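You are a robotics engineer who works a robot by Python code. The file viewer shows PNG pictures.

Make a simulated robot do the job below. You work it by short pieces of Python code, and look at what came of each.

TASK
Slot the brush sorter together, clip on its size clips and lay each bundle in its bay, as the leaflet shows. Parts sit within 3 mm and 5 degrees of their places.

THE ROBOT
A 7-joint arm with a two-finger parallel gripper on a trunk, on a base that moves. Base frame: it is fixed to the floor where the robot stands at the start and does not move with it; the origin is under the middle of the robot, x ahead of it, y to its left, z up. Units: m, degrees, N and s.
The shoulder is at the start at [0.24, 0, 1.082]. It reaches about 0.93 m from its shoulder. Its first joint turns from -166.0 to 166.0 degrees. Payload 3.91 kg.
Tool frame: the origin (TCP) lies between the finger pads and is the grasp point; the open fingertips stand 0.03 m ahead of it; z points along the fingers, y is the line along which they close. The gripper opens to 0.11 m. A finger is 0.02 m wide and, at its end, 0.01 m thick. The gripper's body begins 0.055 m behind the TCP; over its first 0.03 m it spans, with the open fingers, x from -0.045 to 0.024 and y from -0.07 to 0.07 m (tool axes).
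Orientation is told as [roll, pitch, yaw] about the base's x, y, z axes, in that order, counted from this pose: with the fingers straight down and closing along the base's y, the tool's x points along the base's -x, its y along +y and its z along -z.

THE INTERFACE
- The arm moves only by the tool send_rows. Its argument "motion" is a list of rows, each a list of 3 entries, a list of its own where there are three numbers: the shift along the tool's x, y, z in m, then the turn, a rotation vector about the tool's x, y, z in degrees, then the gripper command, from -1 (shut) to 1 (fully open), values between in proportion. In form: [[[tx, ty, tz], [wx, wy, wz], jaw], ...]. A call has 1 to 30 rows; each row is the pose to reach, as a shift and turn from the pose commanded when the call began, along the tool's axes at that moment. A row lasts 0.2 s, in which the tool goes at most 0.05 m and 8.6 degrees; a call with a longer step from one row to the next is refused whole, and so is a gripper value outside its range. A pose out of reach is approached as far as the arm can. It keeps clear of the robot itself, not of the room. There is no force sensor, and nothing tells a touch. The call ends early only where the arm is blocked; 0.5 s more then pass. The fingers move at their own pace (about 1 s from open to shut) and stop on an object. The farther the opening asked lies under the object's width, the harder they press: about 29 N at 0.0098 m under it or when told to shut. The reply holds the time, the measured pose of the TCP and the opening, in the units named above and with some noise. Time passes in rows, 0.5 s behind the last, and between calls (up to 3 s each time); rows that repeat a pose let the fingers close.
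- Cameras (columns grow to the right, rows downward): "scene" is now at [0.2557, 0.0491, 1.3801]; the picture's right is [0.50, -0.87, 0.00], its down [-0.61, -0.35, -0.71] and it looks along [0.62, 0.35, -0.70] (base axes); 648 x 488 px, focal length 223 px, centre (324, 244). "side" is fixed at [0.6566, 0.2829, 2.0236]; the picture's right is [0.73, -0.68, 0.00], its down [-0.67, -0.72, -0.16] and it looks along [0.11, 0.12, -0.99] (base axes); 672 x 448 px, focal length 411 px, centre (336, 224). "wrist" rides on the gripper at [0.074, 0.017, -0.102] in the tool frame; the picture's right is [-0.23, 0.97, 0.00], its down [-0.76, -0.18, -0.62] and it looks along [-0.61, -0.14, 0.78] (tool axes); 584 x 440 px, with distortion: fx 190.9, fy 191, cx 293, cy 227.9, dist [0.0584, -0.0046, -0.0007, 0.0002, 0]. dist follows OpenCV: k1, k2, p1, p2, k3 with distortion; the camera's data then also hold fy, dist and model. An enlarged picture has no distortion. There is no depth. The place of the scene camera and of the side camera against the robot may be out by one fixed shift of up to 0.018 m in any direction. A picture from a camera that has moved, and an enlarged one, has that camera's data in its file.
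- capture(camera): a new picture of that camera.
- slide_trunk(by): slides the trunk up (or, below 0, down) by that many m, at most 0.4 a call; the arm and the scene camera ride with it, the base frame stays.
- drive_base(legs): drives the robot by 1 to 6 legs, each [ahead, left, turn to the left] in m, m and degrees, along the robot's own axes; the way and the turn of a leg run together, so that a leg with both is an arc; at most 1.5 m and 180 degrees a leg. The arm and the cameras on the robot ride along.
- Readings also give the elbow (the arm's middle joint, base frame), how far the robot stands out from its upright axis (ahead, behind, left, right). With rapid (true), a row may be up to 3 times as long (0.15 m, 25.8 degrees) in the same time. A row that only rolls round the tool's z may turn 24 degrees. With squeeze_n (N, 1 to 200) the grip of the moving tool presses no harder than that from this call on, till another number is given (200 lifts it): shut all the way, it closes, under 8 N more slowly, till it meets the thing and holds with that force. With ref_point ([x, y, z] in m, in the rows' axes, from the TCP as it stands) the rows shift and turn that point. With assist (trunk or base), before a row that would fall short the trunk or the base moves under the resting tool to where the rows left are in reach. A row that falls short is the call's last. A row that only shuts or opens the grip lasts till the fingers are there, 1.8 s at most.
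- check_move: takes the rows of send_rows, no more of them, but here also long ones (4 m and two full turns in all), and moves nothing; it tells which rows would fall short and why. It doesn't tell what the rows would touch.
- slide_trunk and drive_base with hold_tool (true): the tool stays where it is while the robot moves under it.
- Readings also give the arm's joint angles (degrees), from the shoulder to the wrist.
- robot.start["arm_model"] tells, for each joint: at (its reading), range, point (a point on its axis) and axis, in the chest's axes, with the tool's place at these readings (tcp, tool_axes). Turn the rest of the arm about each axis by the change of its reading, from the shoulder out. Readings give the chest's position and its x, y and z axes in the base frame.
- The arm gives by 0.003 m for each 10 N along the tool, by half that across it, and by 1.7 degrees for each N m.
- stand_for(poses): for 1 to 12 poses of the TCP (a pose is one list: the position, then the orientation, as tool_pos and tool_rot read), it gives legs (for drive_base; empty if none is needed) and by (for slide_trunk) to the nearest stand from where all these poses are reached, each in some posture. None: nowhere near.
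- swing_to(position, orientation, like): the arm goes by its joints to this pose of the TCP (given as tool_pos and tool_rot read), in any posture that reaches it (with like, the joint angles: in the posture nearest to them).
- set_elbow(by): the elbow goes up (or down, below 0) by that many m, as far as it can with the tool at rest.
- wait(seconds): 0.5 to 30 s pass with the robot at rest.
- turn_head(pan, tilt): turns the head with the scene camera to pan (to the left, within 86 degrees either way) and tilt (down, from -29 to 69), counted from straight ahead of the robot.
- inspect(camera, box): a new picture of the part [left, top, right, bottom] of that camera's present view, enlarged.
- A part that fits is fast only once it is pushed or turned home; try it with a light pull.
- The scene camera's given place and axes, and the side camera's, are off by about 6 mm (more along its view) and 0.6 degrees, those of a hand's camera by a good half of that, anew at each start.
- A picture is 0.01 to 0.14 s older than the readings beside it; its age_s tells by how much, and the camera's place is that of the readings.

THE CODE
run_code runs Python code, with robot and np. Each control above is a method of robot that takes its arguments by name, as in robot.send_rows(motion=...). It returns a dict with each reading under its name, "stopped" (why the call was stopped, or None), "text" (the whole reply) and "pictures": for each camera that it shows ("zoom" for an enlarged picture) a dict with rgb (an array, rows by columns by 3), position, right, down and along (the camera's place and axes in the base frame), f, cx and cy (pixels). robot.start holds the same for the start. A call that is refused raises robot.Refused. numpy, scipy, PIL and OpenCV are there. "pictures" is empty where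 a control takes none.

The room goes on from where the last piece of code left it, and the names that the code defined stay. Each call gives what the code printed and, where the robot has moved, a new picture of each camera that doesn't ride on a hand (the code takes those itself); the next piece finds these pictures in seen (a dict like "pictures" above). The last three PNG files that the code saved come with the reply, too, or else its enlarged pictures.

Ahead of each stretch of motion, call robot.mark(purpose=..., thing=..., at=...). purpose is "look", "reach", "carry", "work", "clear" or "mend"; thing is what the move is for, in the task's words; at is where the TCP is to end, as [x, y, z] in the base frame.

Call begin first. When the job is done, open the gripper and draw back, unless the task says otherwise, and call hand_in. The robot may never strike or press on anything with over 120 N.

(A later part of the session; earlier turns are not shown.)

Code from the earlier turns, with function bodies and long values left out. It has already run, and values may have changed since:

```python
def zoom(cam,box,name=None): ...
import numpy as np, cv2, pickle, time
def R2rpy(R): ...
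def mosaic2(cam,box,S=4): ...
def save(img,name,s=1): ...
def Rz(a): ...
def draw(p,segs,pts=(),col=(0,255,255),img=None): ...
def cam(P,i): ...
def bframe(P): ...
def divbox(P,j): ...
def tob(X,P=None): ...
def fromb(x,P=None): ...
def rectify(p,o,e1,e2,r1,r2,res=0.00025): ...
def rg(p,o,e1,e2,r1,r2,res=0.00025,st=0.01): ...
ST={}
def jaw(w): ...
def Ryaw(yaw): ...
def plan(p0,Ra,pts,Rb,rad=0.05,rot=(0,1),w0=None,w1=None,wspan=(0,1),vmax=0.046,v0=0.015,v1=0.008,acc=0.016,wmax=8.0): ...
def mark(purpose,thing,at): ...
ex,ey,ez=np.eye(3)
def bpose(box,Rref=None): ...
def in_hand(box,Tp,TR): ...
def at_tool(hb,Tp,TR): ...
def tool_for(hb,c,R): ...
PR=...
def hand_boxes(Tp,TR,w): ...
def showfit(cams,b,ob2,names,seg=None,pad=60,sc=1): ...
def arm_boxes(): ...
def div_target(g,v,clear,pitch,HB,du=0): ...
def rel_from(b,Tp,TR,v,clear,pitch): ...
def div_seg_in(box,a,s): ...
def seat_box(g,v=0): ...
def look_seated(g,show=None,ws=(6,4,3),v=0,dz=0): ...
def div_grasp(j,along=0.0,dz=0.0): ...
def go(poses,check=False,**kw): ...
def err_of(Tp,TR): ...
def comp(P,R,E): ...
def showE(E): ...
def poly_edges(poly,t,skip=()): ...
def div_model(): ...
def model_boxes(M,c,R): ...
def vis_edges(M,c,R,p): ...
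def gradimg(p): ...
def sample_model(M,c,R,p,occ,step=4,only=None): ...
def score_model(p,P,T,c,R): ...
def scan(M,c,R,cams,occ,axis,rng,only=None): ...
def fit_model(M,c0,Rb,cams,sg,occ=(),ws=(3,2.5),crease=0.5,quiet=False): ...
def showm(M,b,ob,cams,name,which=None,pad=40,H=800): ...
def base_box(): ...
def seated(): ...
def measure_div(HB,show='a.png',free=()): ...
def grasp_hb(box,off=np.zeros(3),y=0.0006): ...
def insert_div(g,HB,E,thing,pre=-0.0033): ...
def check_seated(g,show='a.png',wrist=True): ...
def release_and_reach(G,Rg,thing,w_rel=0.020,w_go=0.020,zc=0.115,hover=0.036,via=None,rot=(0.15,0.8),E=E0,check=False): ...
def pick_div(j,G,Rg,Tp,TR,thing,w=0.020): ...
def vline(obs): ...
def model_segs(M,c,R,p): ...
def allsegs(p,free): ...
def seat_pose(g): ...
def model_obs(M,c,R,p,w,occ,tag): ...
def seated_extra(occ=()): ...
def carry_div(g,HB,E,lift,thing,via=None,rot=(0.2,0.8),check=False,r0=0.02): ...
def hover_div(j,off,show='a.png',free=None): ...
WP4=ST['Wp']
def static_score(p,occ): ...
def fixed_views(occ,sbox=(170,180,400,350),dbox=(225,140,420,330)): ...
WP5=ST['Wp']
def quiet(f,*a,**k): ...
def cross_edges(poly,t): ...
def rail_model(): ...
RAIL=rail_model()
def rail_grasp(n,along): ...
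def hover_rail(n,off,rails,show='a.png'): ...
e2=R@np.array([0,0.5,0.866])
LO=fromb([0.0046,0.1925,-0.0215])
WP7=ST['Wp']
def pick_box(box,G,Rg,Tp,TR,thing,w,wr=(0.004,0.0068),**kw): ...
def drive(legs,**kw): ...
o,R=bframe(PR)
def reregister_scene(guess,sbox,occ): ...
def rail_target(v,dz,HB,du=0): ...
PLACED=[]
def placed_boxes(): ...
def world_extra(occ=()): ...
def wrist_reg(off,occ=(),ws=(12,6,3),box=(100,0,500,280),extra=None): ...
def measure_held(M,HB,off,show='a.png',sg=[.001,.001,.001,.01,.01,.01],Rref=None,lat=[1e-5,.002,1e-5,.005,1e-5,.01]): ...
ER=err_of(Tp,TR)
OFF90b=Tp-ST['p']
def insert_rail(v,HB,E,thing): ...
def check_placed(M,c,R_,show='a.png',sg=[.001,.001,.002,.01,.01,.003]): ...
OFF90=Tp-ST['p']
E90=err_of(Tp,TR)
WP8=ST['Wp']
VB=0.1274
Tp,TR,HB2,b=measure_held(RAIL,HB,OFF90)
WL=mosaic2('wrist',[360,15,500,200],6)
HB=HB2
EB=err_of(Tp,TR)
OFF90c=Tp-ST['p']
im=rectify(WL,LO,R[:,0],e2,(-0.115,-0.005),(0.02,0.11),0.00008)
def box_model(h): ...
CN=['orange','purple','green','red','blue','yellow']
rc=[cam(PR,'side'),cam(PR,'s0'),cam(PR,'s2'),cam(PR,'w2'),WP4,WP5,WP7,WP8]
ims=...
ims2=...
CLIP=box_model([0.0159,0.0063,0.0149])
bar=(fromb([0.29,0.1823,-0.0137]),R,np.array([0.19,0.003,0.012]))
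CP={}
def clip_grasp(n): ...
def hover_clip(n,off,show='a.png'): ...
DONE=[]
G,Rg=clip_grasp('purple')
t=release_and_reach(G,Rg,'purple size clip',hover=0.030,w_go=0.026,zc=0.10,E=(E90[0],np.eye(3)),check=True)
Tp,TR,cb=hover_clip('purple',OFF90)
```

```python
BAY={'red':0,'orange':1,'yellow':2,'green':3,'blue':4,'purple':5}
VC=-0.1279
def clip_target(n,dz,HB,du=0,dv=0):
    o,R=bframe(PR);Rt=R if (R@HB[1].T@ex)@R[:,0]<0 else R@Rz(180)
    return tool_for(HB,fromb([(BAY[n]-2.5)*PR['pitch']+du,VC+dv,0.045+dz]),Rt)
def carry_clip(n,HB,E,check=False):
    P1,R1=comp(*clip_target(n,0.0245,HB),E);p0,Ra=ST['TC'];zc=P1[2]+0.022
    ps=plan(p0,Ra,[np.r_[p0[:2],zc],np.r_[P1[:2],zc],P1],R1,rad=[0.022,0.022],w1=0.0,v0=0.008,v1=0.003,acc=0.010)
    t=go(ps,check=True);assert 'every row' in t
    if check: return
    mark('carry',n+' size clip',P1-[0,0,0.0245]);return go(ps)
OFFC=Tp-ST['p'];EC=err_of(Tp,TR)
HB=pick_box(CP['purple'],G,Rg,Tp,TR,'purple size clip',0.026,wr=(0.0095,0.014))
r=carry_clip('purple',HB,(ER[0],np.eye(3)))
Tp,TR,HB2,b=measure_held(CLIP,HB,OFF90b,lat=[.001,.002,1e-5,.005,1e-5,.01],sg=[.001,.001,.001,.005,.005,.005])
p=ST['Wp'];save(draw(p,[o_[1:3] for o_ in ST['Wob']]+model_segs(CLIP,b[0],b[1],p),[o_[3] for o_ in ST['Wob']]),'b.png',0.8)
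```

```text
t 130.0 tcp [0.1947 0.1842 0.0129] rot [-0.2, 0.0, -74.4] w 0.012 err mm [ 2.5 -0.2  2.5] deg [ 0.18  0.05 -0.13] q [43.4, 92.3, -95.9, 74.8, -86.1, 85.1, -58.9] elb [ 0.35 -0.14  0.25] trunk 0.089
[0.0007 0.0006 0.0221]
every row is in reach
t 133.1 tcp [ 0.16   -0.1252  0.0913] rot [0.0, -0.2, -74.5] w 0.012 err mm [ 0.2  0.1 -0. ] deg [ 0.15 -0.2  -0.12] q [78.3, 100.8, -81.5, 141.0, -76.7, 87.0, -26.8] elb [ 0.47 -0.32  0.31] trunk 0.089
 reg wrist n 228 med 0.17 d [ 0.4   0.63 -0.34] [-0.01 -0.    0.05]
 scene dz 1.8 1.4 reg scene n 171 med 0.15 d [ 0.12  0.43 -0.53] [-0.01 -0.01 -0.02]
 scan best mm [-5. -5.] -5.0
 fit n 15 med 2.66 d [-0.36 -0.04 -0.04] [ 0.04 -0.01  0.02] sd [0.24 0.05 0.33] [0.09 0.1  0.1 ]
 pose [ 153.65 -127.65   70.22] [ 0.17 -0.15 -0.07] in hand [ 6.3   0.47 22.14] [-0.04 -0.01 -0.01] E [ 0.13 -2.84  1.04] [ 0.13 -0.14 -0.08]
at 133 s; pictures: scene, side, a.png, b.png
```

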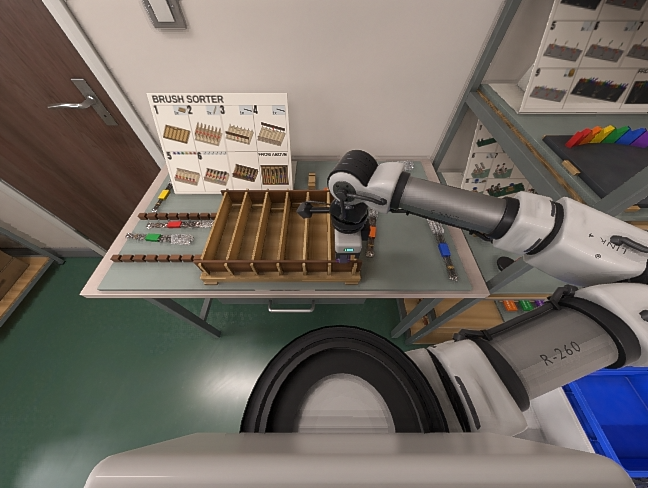

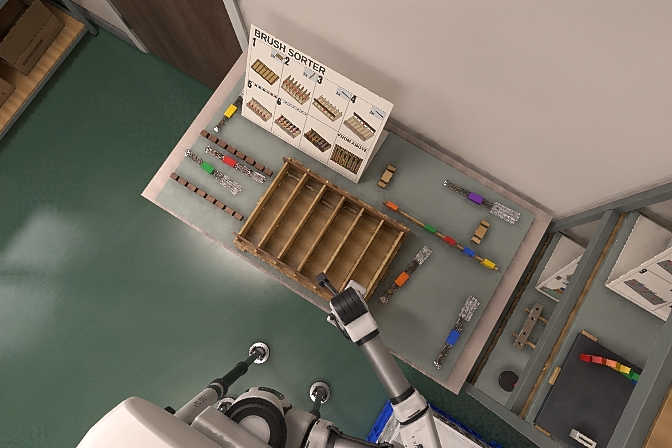

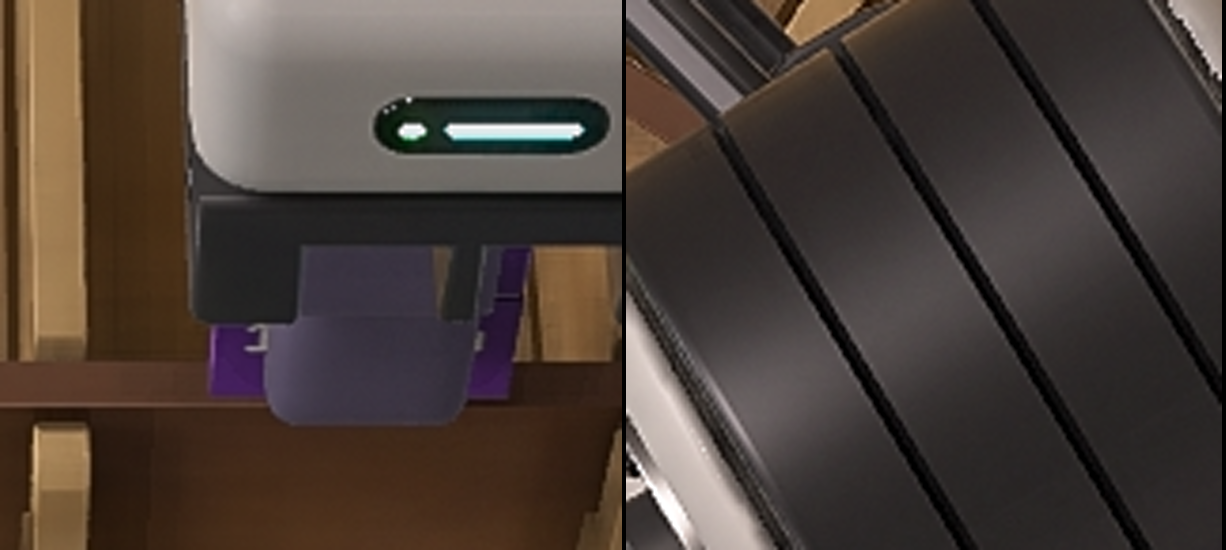

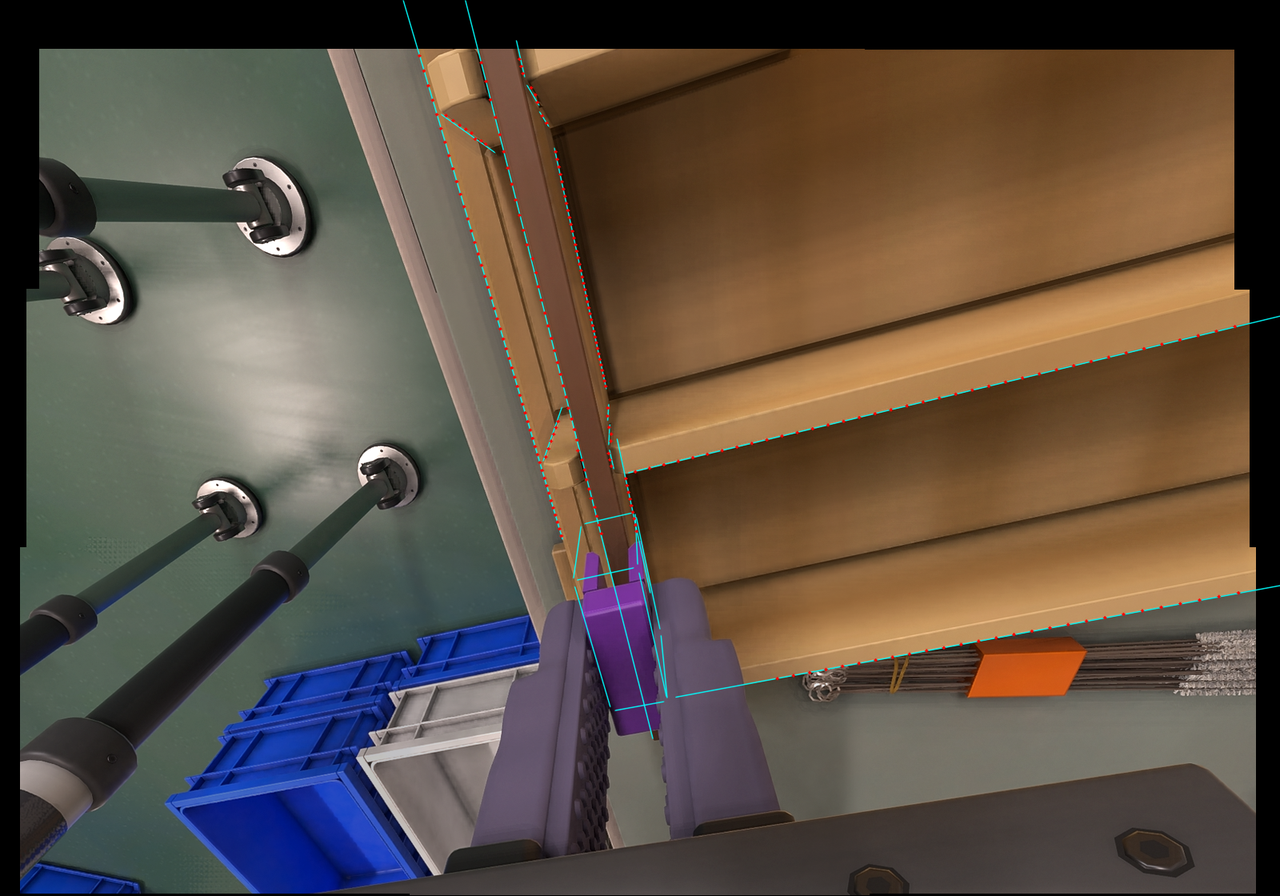

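```python
def wz(box,p):
    z=zoom('wrist',box)
    for k_ in('position','right','down','along'): z[k_]=p[k_]
    z['cam']='wrist';return z
def bigger(p,K):
    q=dict(p);q.pop('G',None);q.pop('mask',None);q['rgb']=cv2.resize(p['rgb'],None,fx=K,fy=K,interpolation=cv2.INTER_CUBIC);q['f']=p['f']*K;q['cx']=p['cx']*K;q['cy']=p['cy']*K;return q
def clip_model():
    X=0.0159;Y=0.0063;H=0.0149;s=0.0035;E=[]
    # profile in (y,z), extruded along x
    poly=[(-Y,-H),(-Y+.001,-H),(-s,-H+.002),(-s,H-.01),(s,H-.01),(s,-H+.002),(Y-.001,-H),(Y,-H),(Y,H),(-Y,H)]
    sw=lambda a:np.array([-a[1],a[0],a[2]])
    E=[tuple(sw(a) for a in e) for e in poly_edges(poly,X)+[e for e in cross_edges(poly,X) if abs(abs(e[0][0])-Y)<1e-6]]
    bx=[(np.array([0,0,H-.005]),np.array([X,Y,.005]))]+[(np.array([0,k_*(Y+s)/2,-.004]),np.array([X,(Y-s)/2,H-.006])) for k_ in(-1,1)]
    return dict(E=E,boxes=bx,h=np.array([X,Y,H]))
CLIPU=clip_model()
hb=at_tool(HB,Tp,TR);print(bpose(hb,R))
z=wz([245,160,342,233],ST['Wp']);zb=bigger(z,2)
save(np.hstack([zb['rgb'][:,200:900],draw(zb,model_segs(CLIPU,hb[0],hb[1],zb)+model_segs(RAIL,*PLACED[0][1:],zb))[:,200:900]]),'a.png')
```

```text
(array([ 159.24, -127.52,   70.28]), array([ 0.13, -0.14, -0.08]))
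at 133 s; pictures: a.png
```

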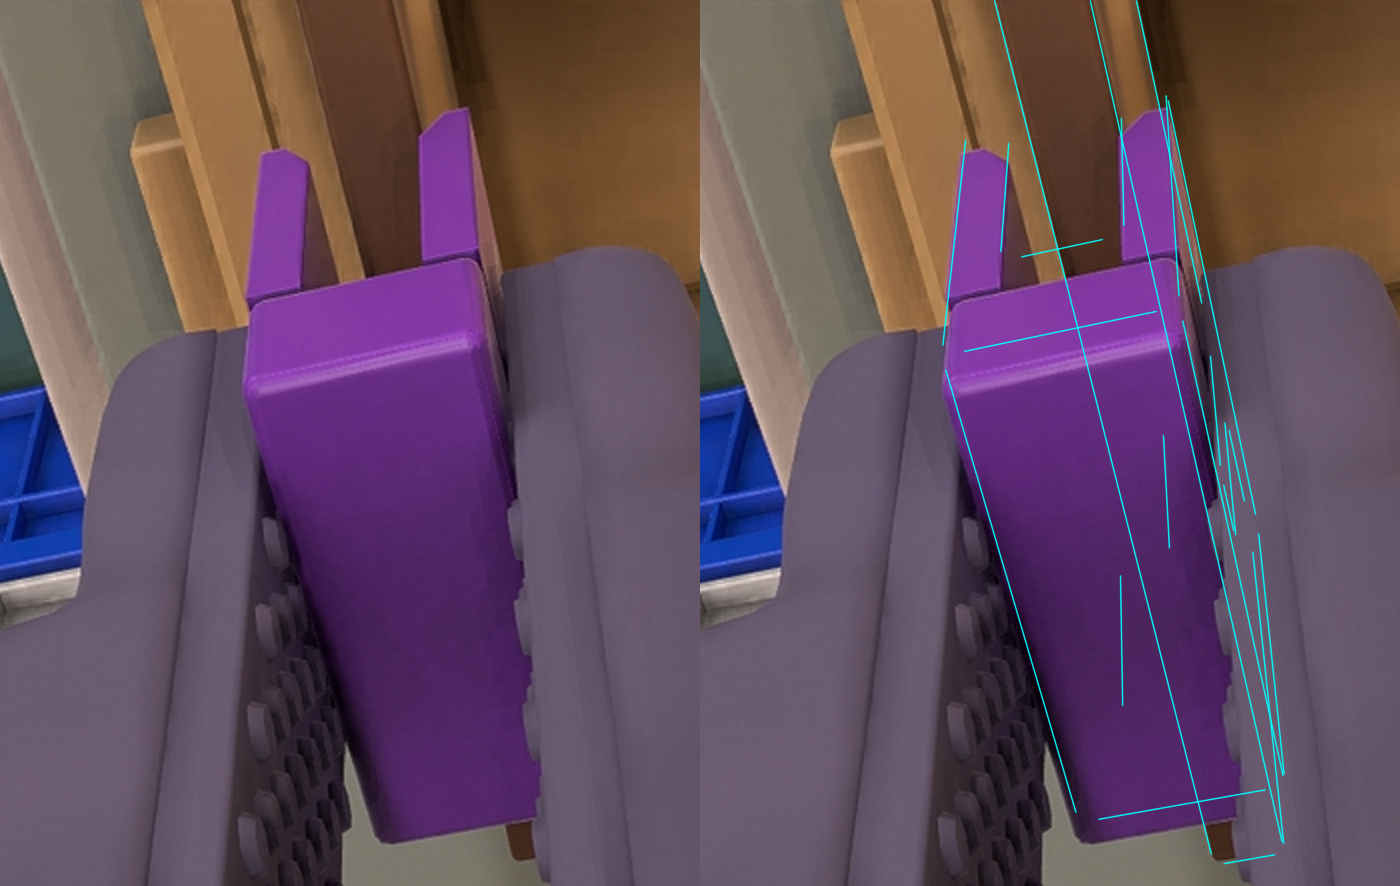

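```python
def finger_boxes(Tp,TR,w): return [(Tp+TR@np.array([0,s*(w/2+0.0065),-0.012]),TR,np.array([0.0105,0.006,0.037])) for s in(-1,1)]+[(Tp+TR@np.array([-0.007,0,-0.08]),TR,np.array([0.033,0.057,0.027]))]
def fit_clip(HB,Tp,TR,scene=None,show='a.png'):
    z=wz([245,160,342,233],ST['Wp']);hb=at_tool(HB,Tp,TR);occ=finger_boxes(Tp,TR,ST['w'])
    rng=np.arange(-0.004,0.00401,0.0001);sc=scan(CLIPU,hb[0],hb[1],[z],occ,0,rng,only=lambda A,B:abs(A[1]-B[1])>1e-4);dx=rng[sc[0].argmax()]
    cams=[z]+([scene] if scene else [])
    b,ob=fit_model(CLIPU,hb[0]+hb[1][:,0]*dx,hb[1],cams,[.002,.001,.002,.005,.005,.005],occ,ws=(3,2.5),crease=0)
    H2=in_hand(b,Tp,TR);print(' scan',round(dx*1e3,1),'pose',*bpose(b,R),'in hand',(H2[0]*1e3).round(2),'E',*showE(err_of(Tp,TR)))
    if show: showm(CLIPU,b,ob,cams,show,H=500,pad=25)
    return H2,b
HB2,b=fit_clip(HB,Tp,TR,ST['cams'][1])
```

```text
fit n 106 med 0.2 d [ 0.03 -0.49  0.06] [-0.03  0.05  0.08] sd [0.08 0.02 0.11] [0.07 0.09 0.05]
 scan 1.7 pose [ 160.97 -128.01   70.35] [ 0.1  -0.09 -0.  ] in hand [-1.02  0.11 22.03] E [ 0.13 -2.84  1.04] [ 0.13 -0.14 -0.08]
at 133 s; pictures: a.png
```

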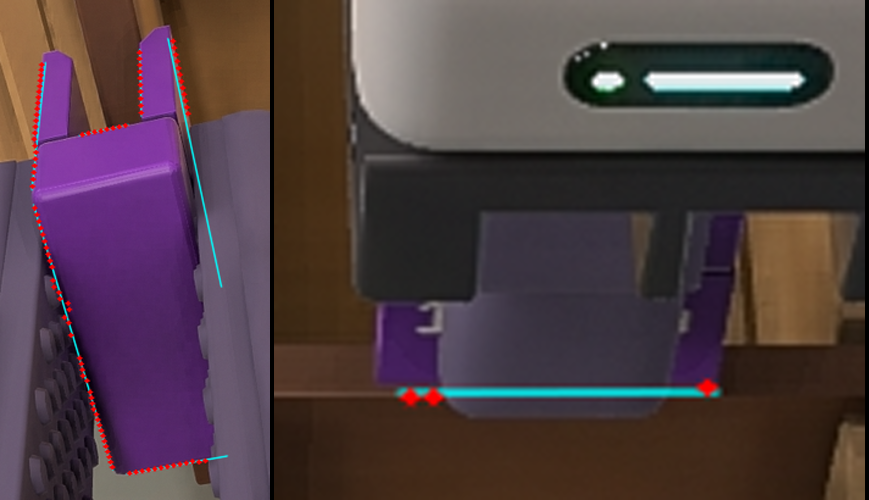

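```python
def push_clip(n,HB,E,over=0.004):
    ps=[(*comp(*clip_target(n,dz,HB),E),0.0) for dz in(0.022,0.019,0.015,0.009,0.003,-0.001,-over)]
    mark('work',n+' size clip',ps[-1][0]);return go(ps)
HB=HB2;EF=err_of(Tp,TR);OFFF=Tp-ST['p']
r=push_clip('purple',HB,EF)
p,Tp,TR=wrist_reg(OFFF,occ=[at_tool(HB,ST['p']+OFFF,ST['R'])])
HB2,b=fit_clip(HB,Tp,TR)
```

```text
t 134.8 tcp [ 0.1586 -0.1241  0.0652] rot [0.0, -0.2, -74.4] w 0.012 err mm [-0.1  1.1  3.2] deg [ 0.25 -0.29 -0.02] q [77.6, 99.3, -86.5, 141.5, -81.5, 85.0, -26.2] elb [ 0.47 -0.32  0.29] trunk 0.089
 reg wrist n 217 med 0.18 d [-0.27 -0.32  1.98] [-0.    0.01  0.04]
 fit n 103 med 0.32 d [-0.11  0.07  0.28] [-0.    0.06  0.12] sd [0.08 0.03 0.11] [0.07 0.09 0.06]
 scan -0.0 pose [ 160.34 -127.29   42.79] [ 0.1  -0.07  0.14] in hand [-0.91  0.18 21.76] E [ 0.75 -2.33  2.55] [ 0.23 -0.26 -0.07]
at 135 s; pictures: scene, side, a.png
```

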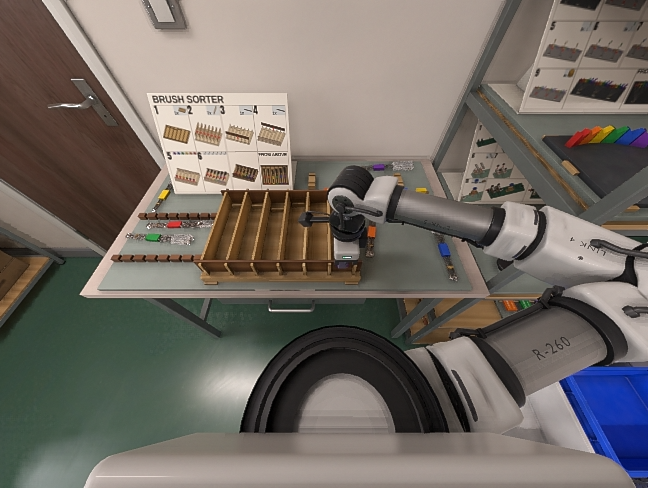

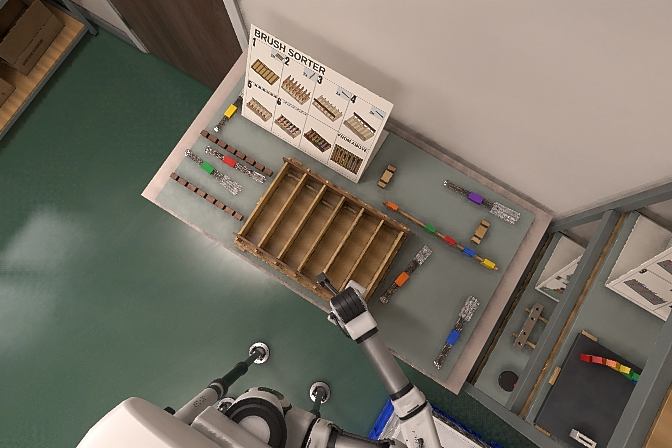

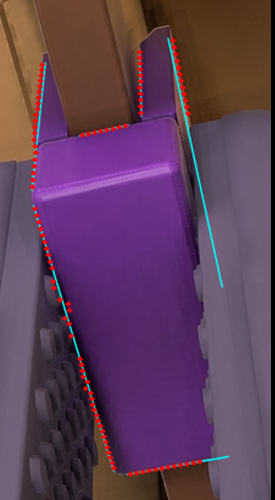

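```python
z_before=zoom('wrist',[245,160,342,233])
p0,Ra=ST['TC']
ps=[(p0+[0,0,dz],Ra,0.0) for dz in(0.002,0.004,0.006,0.008)]
mark('work','purple size clip',ST['p']+[0,0,0.004]);r=go(ps,squeeze_n=3)
z_after=zoom('wrist',[245,160,342,233]);save(np.hstack([z_before['rgb'][:,100:450],z_after['rgb'][:,100:450]]),'a.png',1.6)
```

```text
t 135.8 tcp [ 0.1599 -0.1254  0.0712] rot [0.0, -0.2, -74.4] w 0.0129 err mm [ 1.3 -0.3  1.2] deg [ 0.25 -0.29 -0.02] q [77.7, 99.7, -85.3, 141.5, -80.4, 85.4, -26.3] elb [ 0.47 -0.31  0.3 ] trunk 0.089
at 136 s; pictures: scene, side, a.png
```

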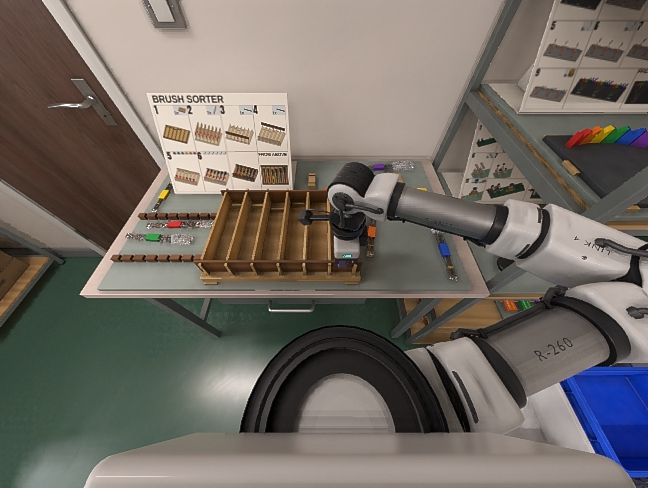

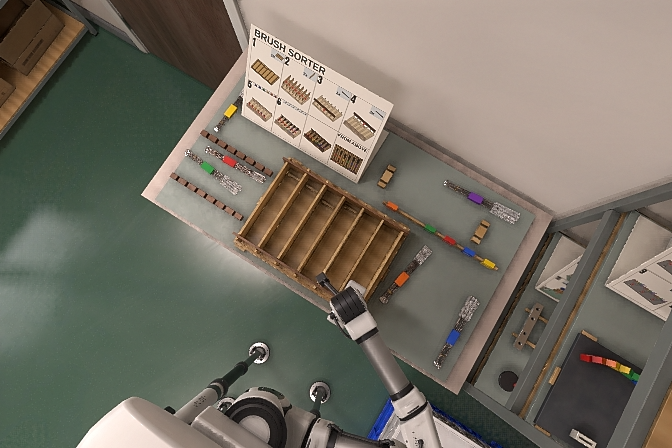

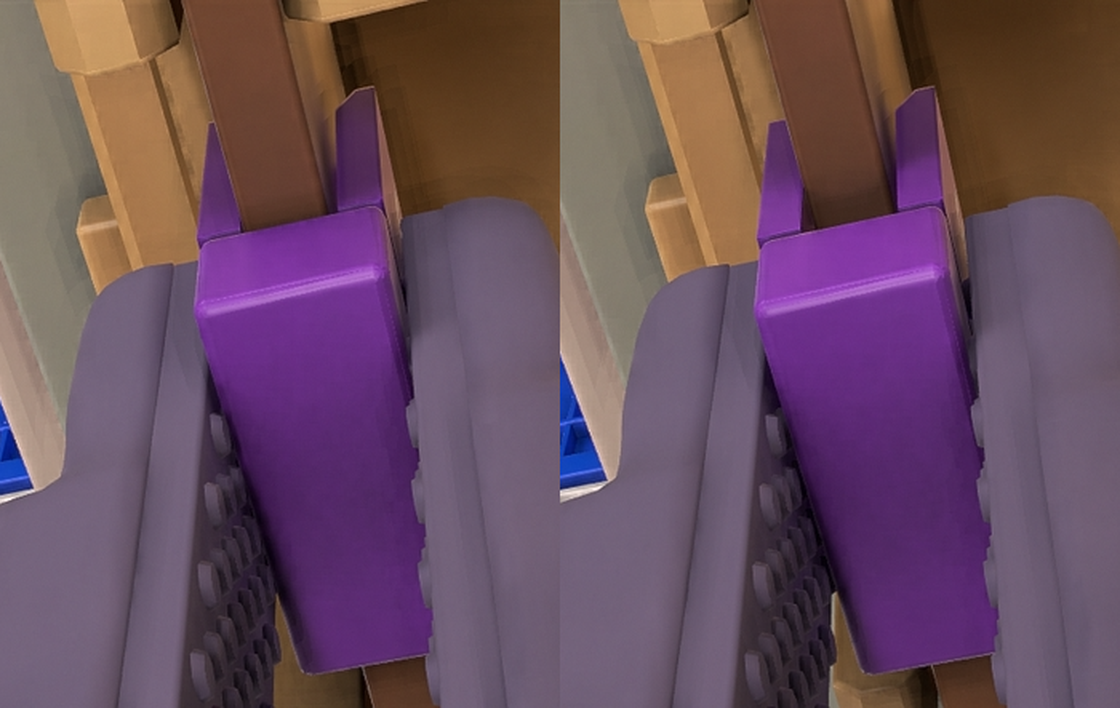

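```python
p0,Ra=ST['TC']
ps=[(p0+[0,0,dz],Ra,0.0) for dz in(-0.002,-0.005,-0.008,-0.011,-0.014,-0.014)]
mark('work','purple size clip',ST['p']-[0,0,0.006]);r=go(ps,squeeze_n=200)
z_before=zoom('wrist',[245,160,342,233])
p0,Ra=ST['TC']
ps=[(p0+[0,0,dz],Ra,0.0) for dz in(0.004,0.008,0.010,0.012)]
r=go(ps,squeeze_n=3)
z_after=zoom('wrist',[245,160,342,233]);save(np.hstack([z_before['rgb'][:,100:450],z_after['rgb'][:,100:450]]),'a.png',1.6)
```

```text
t 137.1 tcp [ 0.1602 -0.1251  0.0635] rot [0.1, -0.2, -74.4] w 0.0123 err mm [1.6 0.1 7.5] deg [ 0.35 -0.29 -0.02] q [77.6, 99.3, -86.7, 141.5, -81.7, 84.8, -26.2] elb [ 0.47 -0.32  0.3 ] trunk 0.089
t 138.2 tcp [ 0.1596 -0.1256  0.0679] rot [0.2, -0.1, -74.4] w 0.0128 err mm [ 1.  -0.5 -0.1] deg [ 0.45 -0.19 -0.02] q [77.8, 99.6, -85.7, 141.6, -80.9, 85.1, -26.2] elb [ 0.47 -0.32  0.3 ] trunk 0.089
at 138 s; pictures: scene, side, a.png
```

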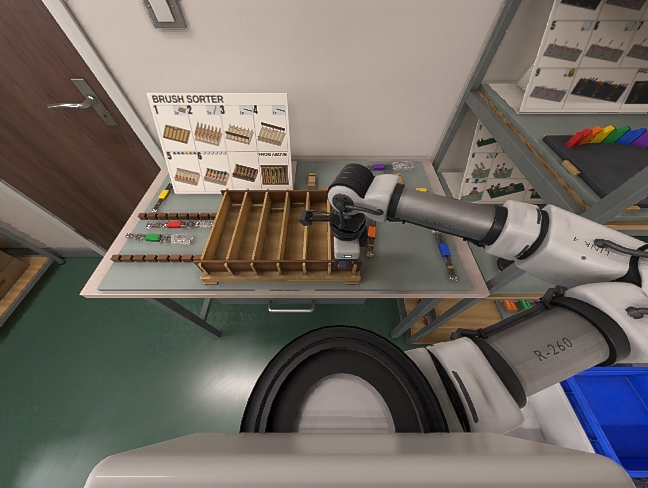

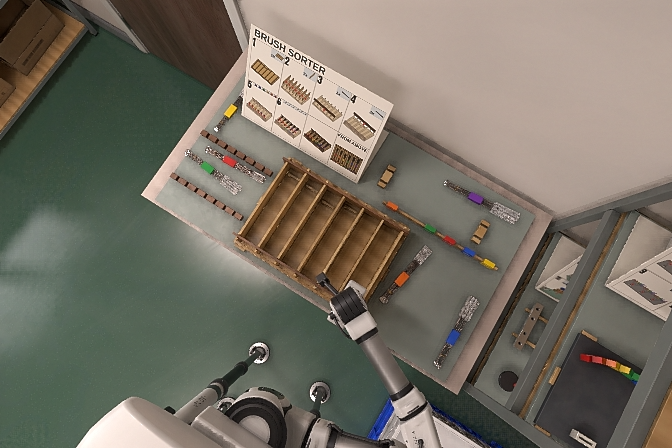

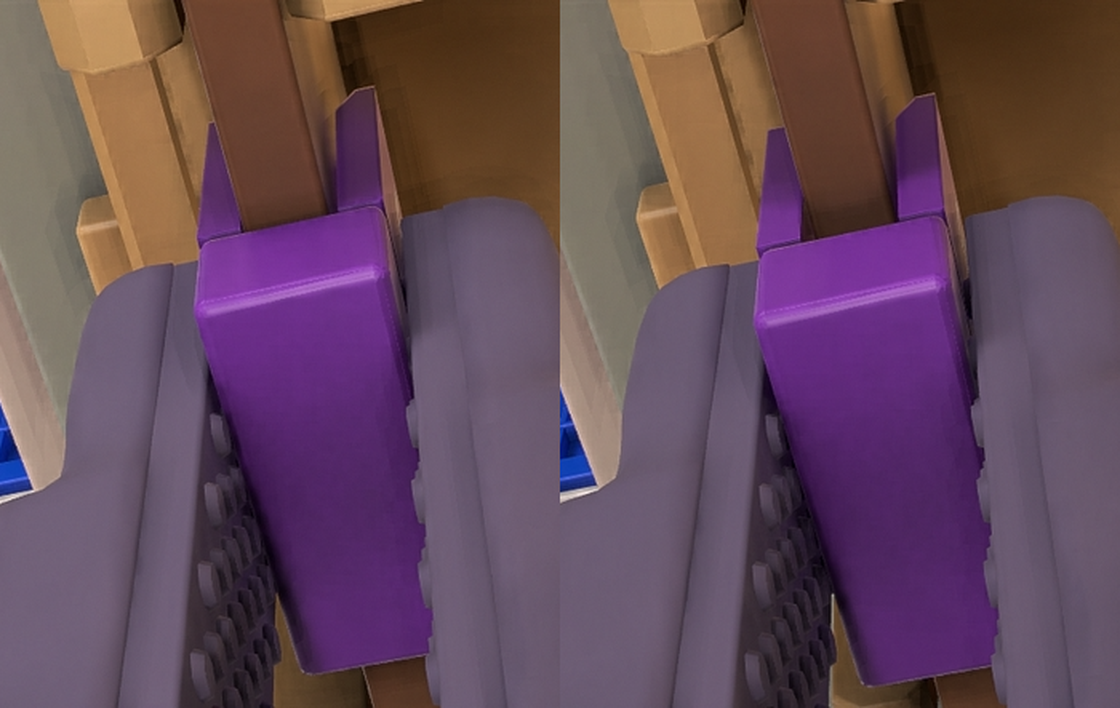

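```python
import inspect as _ins, glob, os
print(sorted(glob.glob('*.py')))
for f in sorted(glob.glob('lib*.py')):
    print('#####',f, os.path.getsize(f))
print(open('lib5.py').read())
print(ST['p'],ST['w'],tob(ST['p']))
```

```text
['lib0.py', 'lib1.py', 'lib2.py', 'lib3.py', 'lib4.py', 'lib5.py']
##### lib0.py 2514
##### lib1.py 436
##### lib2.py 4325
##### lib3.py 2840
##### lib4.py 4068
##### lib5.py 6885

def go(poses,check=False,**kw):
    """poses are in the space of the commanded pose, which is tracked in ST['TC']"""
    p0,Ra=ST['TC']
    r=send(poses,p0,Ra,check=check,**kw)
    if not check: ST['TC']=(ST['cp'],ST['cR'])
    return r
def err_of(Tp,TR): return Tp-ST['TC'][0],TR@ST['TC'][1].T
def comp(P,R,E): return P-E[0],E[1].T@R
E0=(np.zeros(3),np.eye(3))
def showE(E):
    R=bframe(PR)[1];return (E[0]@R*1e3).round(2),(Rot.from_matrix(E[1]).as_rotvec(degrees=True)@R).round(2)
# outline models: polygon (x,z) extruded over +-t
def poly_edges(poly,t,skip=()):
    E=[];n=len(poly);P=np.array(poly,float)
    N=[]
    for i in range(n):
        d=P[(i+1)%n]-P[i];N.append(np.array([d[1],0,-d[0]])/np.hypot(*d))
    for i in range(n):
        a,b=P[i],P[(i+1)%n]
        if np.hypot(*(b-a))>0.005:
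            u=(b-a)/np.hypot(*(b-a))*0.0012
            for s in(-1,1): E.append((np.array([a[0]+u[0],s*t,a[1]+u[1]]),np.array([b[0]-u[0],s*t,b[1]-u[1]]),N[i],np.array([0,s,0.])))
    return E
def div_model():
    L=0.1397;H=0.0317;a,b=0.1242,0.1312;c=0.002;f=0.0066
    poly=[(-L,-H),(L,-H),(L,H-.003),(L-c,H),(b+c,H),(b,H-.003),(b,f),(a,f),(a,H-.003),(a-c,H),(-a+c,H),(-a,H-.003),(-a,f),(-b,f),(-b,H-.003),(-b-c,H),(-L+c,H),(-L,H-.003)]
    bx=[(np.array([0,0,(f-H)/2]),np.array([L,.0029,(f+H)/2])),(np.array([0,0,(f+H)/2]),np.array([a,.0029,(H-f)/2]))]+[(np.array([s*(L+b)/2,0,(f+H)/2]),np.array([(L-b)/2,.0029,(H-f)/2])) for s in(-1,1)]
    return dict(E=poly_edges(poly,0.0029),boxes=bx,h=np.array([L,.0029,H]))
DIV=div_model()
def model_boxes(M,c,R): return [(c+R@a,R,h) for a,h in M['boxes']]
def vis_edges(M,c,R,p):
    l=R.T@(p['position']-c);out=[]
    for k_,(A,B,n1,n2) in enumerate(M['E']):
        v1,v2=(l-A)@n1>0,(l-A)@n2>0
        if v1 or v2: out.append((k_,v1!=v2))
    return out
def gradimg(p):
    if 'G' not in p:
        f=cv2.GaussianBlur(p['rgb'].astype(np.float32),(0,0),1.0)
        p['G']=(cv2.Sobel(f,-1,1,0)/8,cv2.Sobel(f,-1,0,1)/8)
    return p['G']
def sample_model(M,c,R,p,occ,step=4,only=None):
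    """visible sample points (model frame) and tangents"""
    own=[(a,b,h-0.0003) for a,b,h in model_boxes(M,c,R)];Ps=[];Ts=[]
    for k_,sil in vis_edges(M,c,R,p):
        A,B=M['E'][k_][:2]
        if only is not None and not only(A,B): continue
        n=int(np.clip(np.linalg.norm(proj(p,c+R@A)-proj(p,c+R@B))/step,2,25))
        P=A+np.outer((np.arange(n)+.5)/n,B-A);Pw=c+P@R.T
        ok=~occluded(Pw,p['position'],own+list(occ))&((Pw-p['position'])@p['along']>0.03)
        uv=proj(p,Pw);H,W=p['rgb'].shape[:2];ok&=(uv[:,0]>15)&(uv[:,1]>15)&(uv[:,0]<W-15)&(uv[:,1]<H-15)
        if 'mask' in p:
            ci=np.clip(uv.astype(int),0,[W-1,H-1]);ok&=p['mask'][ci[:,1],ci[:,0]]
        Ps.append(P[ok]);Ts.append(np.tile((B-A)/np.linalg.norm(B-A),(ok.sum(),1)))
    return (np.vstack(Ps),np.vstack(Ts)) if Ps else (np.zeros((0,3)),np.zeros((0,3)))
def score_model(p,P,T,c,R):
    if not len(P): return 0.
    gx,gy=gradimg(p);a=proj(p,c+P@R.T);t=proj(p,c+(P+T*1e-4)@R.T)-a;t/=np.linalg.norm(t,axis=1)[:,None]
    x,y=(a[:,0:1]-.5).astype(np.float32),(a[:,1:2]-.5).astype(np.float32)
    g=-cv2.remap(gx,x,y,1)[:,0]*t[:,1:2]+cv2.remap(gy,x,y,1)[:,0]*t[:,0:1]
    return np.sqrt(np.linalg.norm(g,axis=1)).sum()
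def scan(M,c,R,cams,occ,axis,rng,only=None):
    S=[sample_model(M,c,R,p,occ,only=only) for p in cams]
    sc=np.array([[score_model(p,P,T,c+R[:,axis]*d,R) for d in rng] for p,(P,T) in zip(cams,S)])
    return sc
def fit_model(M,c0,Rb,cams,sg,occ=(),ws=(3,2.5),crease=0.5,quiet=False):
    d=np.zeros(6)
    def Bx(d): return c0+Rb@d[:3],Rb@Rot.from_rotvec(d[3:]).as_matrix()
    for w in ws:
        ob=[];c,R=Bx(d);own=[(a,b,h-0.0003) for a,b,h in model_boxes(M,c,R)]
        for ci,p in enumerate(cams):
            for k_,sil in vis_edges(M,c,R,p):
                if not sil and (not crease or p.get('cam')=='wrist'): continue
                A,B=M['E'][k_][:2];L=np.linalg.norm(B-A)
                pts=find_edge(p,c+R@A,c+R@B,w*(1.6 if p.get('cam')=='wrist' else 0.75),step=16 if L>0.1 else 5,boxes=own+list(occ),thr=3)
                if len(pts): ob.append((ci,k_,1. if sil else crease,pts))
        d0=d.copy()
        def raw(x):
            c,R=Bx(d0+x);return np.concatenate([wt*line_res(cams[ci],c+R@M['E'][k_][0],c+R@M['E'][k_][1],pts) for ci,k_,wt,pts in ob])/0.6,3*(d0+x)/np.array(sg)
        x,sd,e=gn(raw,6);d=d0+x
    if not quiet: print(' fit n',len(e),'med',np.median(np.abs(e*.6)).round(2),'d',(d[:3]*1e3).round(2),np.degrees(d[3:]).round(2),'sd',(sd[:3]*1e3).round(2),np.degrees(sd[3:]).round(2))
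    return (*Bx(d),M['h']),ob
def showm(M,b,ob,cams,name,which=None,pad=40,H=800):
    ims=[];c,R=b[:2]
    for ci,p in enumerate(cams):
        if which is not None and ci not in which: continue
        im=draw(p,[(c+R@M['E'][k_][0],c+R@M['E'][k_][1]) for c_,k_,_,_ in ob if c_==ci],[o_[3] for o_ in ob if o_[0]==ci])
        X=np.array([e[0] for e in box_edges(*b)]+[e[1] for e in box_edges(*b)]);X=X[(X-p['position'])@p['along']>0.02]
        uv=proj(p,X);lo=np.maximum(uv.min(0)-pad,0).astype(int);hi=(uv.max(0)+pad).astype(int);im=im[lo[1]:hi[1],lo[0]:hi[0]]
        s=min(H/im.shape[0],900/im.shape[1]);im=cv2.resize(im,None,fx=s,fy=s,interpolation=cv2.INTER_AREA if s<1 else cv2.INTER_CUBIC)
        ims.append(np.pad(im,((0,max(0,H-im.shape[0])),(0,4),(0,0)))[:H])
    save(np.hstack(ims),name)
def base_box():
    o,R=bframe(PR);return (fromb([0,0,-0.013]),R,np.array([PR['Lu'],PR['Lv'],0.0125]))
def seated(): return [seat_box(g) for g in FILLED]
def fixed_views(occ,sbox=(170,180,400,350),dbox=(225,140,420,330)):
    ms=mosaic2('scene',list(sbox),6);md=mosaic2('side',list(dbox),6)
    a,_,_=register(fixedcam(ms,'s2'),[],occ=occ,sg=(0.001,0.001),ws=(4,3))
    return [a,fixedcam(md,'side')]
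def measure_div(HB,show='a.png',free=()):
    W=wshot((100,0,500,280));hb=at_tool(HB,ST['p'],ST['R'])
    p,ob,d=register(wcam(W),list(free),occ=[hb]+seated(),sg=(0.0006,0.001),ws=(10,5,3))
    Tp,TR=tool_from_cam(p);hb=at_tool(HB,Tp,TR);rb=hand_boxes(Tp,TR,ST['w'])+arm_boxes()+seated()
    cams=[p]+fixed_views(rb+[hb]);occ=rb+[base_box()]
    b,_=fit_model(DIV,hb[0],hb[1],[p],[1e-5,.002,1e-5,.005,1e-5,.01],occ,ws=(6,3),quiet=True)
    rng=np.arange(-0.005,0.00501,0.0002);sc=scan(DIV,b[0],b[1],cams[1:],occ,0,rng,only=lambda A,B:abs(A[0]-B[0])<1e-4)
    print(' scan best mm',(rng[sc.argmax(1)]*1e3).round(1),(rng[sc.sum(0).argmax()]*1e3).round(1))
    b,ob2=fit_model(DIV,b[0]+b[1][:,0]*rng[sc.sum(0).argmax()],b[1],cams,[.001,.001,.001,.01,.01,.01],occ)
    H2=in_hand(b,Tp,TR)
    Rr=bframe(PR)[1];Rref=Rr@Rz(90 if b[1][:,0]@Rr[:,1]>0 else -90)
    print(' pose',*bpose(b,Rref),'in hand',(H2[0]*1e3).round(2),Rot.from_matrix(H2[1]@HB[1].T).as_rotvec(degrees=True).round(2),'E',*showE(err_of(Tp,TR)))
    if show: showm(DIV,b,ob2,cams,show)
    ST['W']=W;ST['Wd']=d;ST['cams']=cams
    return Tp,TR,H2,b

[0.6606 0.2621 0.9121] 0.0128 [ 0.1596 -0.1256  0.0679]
at 138 s; pictures: none, as the robot has not moved
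```

```python
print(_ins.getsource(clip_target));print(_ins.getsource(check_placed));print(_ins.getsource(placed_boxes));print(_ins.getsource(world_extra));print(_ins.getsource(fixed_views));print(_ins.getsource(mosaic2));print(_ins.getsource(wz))
print(HB, tob(ST['TC'][0]), tob(clip_target('purple',0,HB)[0]), tob(comp(*clip_target('purple',0,HB),EF)[0]))
print(PLACED, DONE, BAY)
```

```text
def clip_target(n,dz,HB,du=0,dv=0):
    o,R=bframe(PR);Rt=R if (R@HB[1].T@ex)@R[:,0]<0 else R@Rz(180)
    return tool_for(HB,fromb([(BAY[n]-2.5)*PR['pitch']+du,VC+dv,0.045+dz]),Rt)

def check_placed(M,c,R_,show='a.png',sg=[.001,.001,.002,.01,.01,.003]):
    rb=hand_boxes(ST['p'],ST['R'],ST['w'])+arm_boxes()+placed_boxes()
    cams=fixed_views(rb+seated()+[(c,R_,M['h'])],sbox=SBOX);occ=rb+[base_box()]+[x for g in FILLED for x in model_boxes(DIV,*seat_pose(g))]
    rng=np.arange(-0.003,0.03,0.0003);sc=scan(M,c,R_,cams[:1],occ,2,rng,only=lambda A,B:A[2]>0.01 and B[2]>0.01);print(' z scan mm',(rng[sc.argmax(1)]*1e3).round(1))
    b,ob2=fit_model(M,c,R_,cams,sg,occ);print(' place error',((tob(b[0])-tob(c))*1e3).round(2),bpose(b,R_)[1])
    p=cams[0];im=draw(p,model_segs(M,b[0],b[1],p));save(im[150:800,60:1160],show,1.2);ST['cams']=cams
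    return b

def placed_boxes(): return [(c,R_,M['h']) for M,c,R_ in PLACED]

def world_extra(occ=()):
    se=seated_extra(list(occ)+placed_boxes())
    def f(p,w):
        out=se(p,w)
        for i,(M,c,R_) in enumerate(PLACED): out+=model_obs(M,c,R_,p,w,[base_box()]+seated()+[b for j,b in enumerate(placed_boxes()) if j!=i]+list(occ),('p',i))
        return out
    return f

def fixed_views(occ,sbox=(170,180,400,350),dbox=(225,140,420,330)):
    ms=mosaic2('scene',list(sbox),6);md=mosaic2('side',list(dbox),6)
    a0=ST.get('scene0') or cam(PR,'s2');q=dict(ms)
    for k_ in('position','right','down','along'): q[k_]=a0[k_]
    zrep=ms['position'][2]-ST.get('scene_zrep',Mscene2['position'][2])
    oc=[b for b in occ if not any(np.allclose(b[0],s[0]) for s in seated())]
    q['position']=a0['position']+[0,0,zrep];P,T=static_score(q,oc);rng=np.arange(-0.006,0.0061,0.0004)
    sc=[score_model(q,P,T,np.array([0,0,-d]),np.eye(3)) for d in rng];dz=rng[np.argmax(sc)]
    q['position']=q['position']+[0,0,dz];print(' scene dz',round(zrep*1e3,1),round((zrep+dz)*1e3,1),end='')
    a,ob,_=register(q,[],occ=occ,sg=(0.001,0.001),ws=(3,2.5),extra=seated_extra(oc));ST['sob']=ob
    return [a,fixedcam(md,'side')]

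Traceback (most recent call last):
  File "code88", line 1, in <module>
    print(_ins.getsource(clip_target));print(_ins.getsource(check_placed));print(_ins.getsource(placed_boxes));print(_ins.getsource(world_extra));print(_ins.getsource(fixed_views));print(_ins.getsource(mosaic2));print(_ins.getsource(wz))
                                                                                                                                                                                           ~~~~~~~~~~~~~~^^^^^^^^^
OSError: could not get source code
at 138 s; pictures: none, as the robot has not moved
```

```python
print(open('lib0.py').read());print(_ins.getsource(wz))
print(HB, tob(ST['TC'][0]), tob(clip_target('purple',0,HB)[0]), tob(comp(*clip_target('purple',0,HB),EF)[0]))
print(len(PLACED), DONE, BAY, VC)
```

```text
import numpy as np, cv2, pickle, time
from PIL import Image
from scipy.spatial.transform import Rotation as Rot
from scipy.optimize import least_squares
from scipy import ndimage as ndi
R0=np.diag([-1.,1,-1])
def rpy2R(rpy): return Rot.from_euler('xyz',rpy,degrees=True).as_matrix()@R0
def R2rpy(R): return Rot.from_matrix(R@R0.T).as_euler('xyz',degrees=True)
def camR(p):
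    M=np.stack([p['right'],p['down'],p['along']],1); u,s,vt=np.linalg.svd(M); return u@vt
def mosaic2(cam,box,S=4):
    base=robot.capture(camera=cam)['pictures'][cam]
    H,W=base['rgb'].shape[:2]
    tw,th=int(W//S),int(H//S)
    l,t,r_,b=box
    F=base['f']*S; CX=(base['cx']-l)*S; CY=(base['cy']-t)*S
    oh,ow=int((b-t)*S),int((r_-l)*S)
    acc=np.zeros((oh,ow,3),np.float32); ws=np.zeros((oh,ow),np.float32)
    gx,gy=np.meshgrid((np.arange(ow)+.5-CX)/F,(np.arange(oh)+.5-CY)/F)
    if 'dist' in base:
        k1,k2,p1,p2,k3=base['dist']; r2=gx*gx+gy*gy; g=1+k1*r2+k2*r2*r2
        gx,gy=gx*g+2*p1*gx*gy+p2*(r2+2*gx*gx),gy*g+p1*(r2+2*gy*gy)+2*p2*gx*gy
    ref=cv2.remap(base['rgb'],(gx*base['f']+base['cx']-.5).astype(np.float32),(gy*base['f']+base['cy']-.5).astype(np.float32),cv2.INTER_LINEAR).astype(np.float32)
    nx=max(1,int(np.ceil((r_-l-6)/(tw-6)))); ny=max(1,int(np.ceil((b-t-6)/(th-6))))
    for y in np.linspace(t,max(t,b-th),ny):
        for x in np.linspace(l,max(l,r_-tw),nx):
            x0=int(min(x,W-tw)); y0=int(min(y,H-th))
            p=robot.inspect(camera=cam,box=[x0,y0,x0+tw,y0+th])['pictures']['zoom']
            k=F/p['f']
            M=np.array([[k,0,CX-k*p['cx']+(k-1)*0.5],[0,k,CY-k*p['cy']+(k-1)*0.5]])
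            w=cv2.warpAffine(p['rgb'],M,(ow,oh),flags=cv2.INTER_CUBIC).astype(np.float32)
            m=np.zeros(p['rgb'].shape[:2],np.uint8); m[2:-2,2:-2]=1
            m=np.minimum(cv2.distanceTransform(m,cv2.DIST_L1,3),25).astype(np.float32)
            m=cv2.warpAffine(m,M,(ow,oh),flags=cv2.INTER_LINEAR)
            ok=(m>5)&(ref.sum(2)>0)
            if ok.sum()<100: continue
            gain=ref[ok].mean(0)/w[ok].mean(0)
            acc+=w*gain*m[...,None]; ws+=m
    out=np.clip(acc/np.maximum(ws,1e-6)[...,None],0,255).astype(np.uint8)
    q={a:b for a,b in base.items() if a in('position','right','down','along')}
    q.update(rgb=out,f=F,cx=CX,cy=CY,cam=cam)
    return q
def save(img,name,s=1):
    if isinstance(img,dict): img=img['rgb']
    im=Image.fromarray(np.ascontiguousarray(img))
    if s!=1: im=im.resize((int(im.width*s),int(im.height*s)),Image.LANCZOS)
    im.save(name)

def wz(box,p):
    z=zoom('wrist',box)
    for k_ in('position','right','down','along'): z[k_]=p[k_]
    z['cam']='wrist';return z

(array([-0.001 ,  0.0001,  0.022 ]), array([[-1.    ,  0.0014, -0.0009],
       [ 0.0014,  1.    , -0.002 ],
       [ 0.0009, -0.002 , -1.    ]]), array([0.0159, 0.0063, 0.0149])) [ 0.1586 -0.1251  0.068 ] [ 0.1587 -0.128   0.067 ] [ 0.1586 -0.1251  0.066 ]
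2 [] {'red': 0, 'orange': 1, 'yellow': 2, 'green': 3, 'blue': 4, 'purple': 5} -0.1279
at 138 s; pictures: none, as the robot has not moved
```

```python
p0,Ra=ST['TC']
ps=[(p0+[0,0,-d],Ra,0.0) for d in(0.003,0.0058)]
mark('work','purple size clip',ps[-1][0]);go(ps,squeeze_n=200)
p,Tp,TR=wrist_reg(OFFF,occ=[at_tool(HB,ST['p']+OFFF,ST['R'])])
H2,b=fit_clip(HB,Tp,TR)
G,Rg=clip_grasp('blue')
release_and_reach(G,Rg,'blue size clip',w_rel=0.026,hover=0.030,w_go=0.026,zc=0.105,E=(EC[0],np.eye(3)),check=True)
```

```text
t 139.1 tcp [ 0.1597 -0.1248  0.0647] rot [0.2, -0.1, -74.4] w 0.0126 err mm [1.1 0.3 2.5] deg [ 0.45 -0.19 -0.02] q [77.7, 99.3, -86.7, 141.7, -81.9, 84.7, -26.1] elb [ 0.47 -0.31  0.29] trunk 0.089
 reg wrist n 205 med 0.14 d [-0.4  -1.71  1.75] [-0.   -0.01  0.03]
 fit n 100 med 0.28 d [-1.29  0.08  1.56] [-0.05  0.04  0.15] sd [0.08 0.03 0.11] [0.07 0.09 0.05]
 scan 1.3 pose [ 160.32 -127.84   42.88] [ 0.21 -0.    0.17] in hand [-1.03  0.19 20.47] E [ 0.65 -2.94  1.16] [ 0.39 -0.18 -0.07]
every row is in reach
at 139 s; pictures: scene, side, a.png
```

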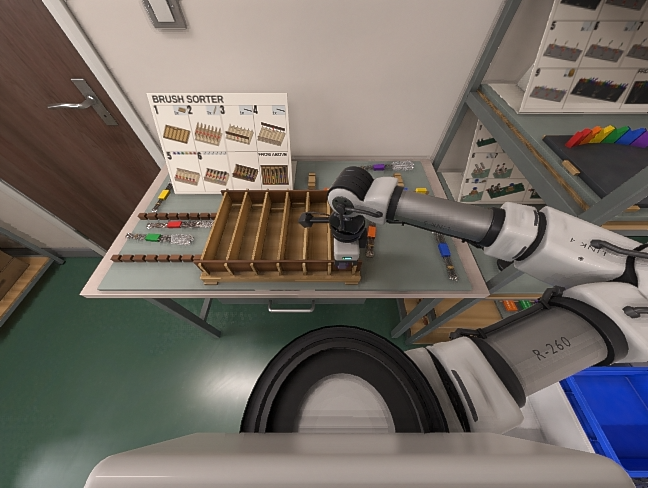

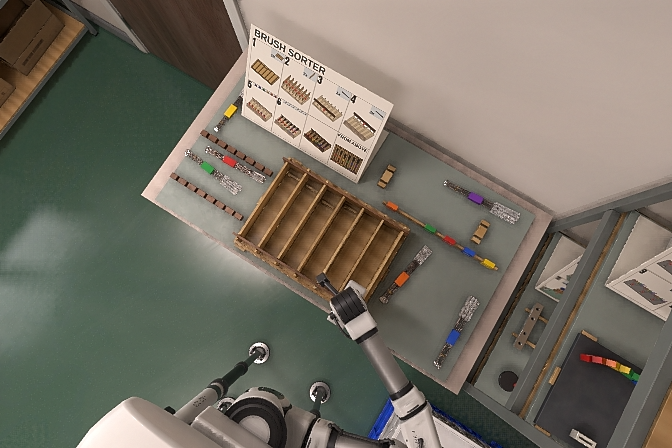

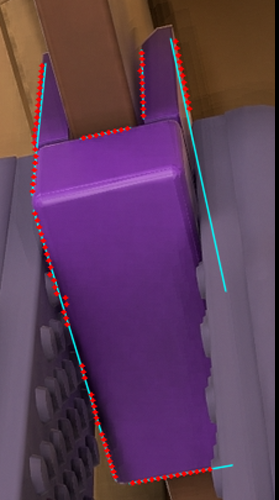

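```python
DONE.append('purple')
release_and_reach(G,Rg,'blue size clip',w_rel=0.026,hover=0.030,w_go=0.026,zc=0.105,E=(EC[0],np.eye(3)))
Tp,TR,cb=hover_clip('blue',OFFC,show='b.png')
def clip_seat(n): return fromb([(BAY[n]-2.5)*PR['pitch'],VC,0.045]),bframe(PR)[1]
b=check_placed(CLIP,*clip_seat('purple'),sg=[.003,.001,.003,.01,.01,.01])
```

```text
t 139.9 tcp [ 0.1597 -0.1248  0.0647] rot [0.2, -0.1, -74.4] w 0.0265 err mm [1.1 0.3 2.5] deg [ 0.45 -0.19 -0.02] q [77.7, 99.3, -86.7, 141.7, -81.8, 84.7, -26.1] elb [ 0.47 -0.31  0.29] trunk 0.089
t 143.0 tcp [0.3851 0.1835 0.0427] rot [0.2, -0.1, -74.4] w 0.0265 err mm [ 0.9 -1.   2.4] deg [ 0.2  -0.1  -0.02] q [52.4, 93.1, -93.3, 59.0, -85.8, 88.6, -83.6] elb [ 0.39 -0.18  0.25] trunk 0.089
 reg wrist n 172 med 0.66 d [ 0.76 -0.57  1.11] [-0.02 -0.03 -0.  ]
 fit n 85 med 0.56 d [-0.45  0.11  0.  ] [ 0.   -0.    0.41] sd [0.05 0.02 0.  ] [0.   0.   0.09]
 tcp [0.3854 0.1817 0.0434] [  0.1404  -0.082  -74.391 ] E [ 1.11 -2.76  3.14] [ 0.14 -0.08 -0.01] clip [385.37 182.6   -7.4 ] [ 0.   -0.    0.41]
 scene dz 1.8 1.0 reg scene n 248 med 0.14 d [ 0.13  0.38 -0.91] [-0.01 -0.01 -0.  ]
 z scan mm [0.3]
 fit n 85 med 0.23 d [-0.66  0.9  -1.57] [-0.35 -0.04 -0.04] sd [0.06 0.09 0.17] [0.15 0.16 0.16]
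 place error [-0.66  0.9  -1.57] [-0.35 -0.04 -0.04]
at 143 s; pictures: scene, side, b.png, a.png
```

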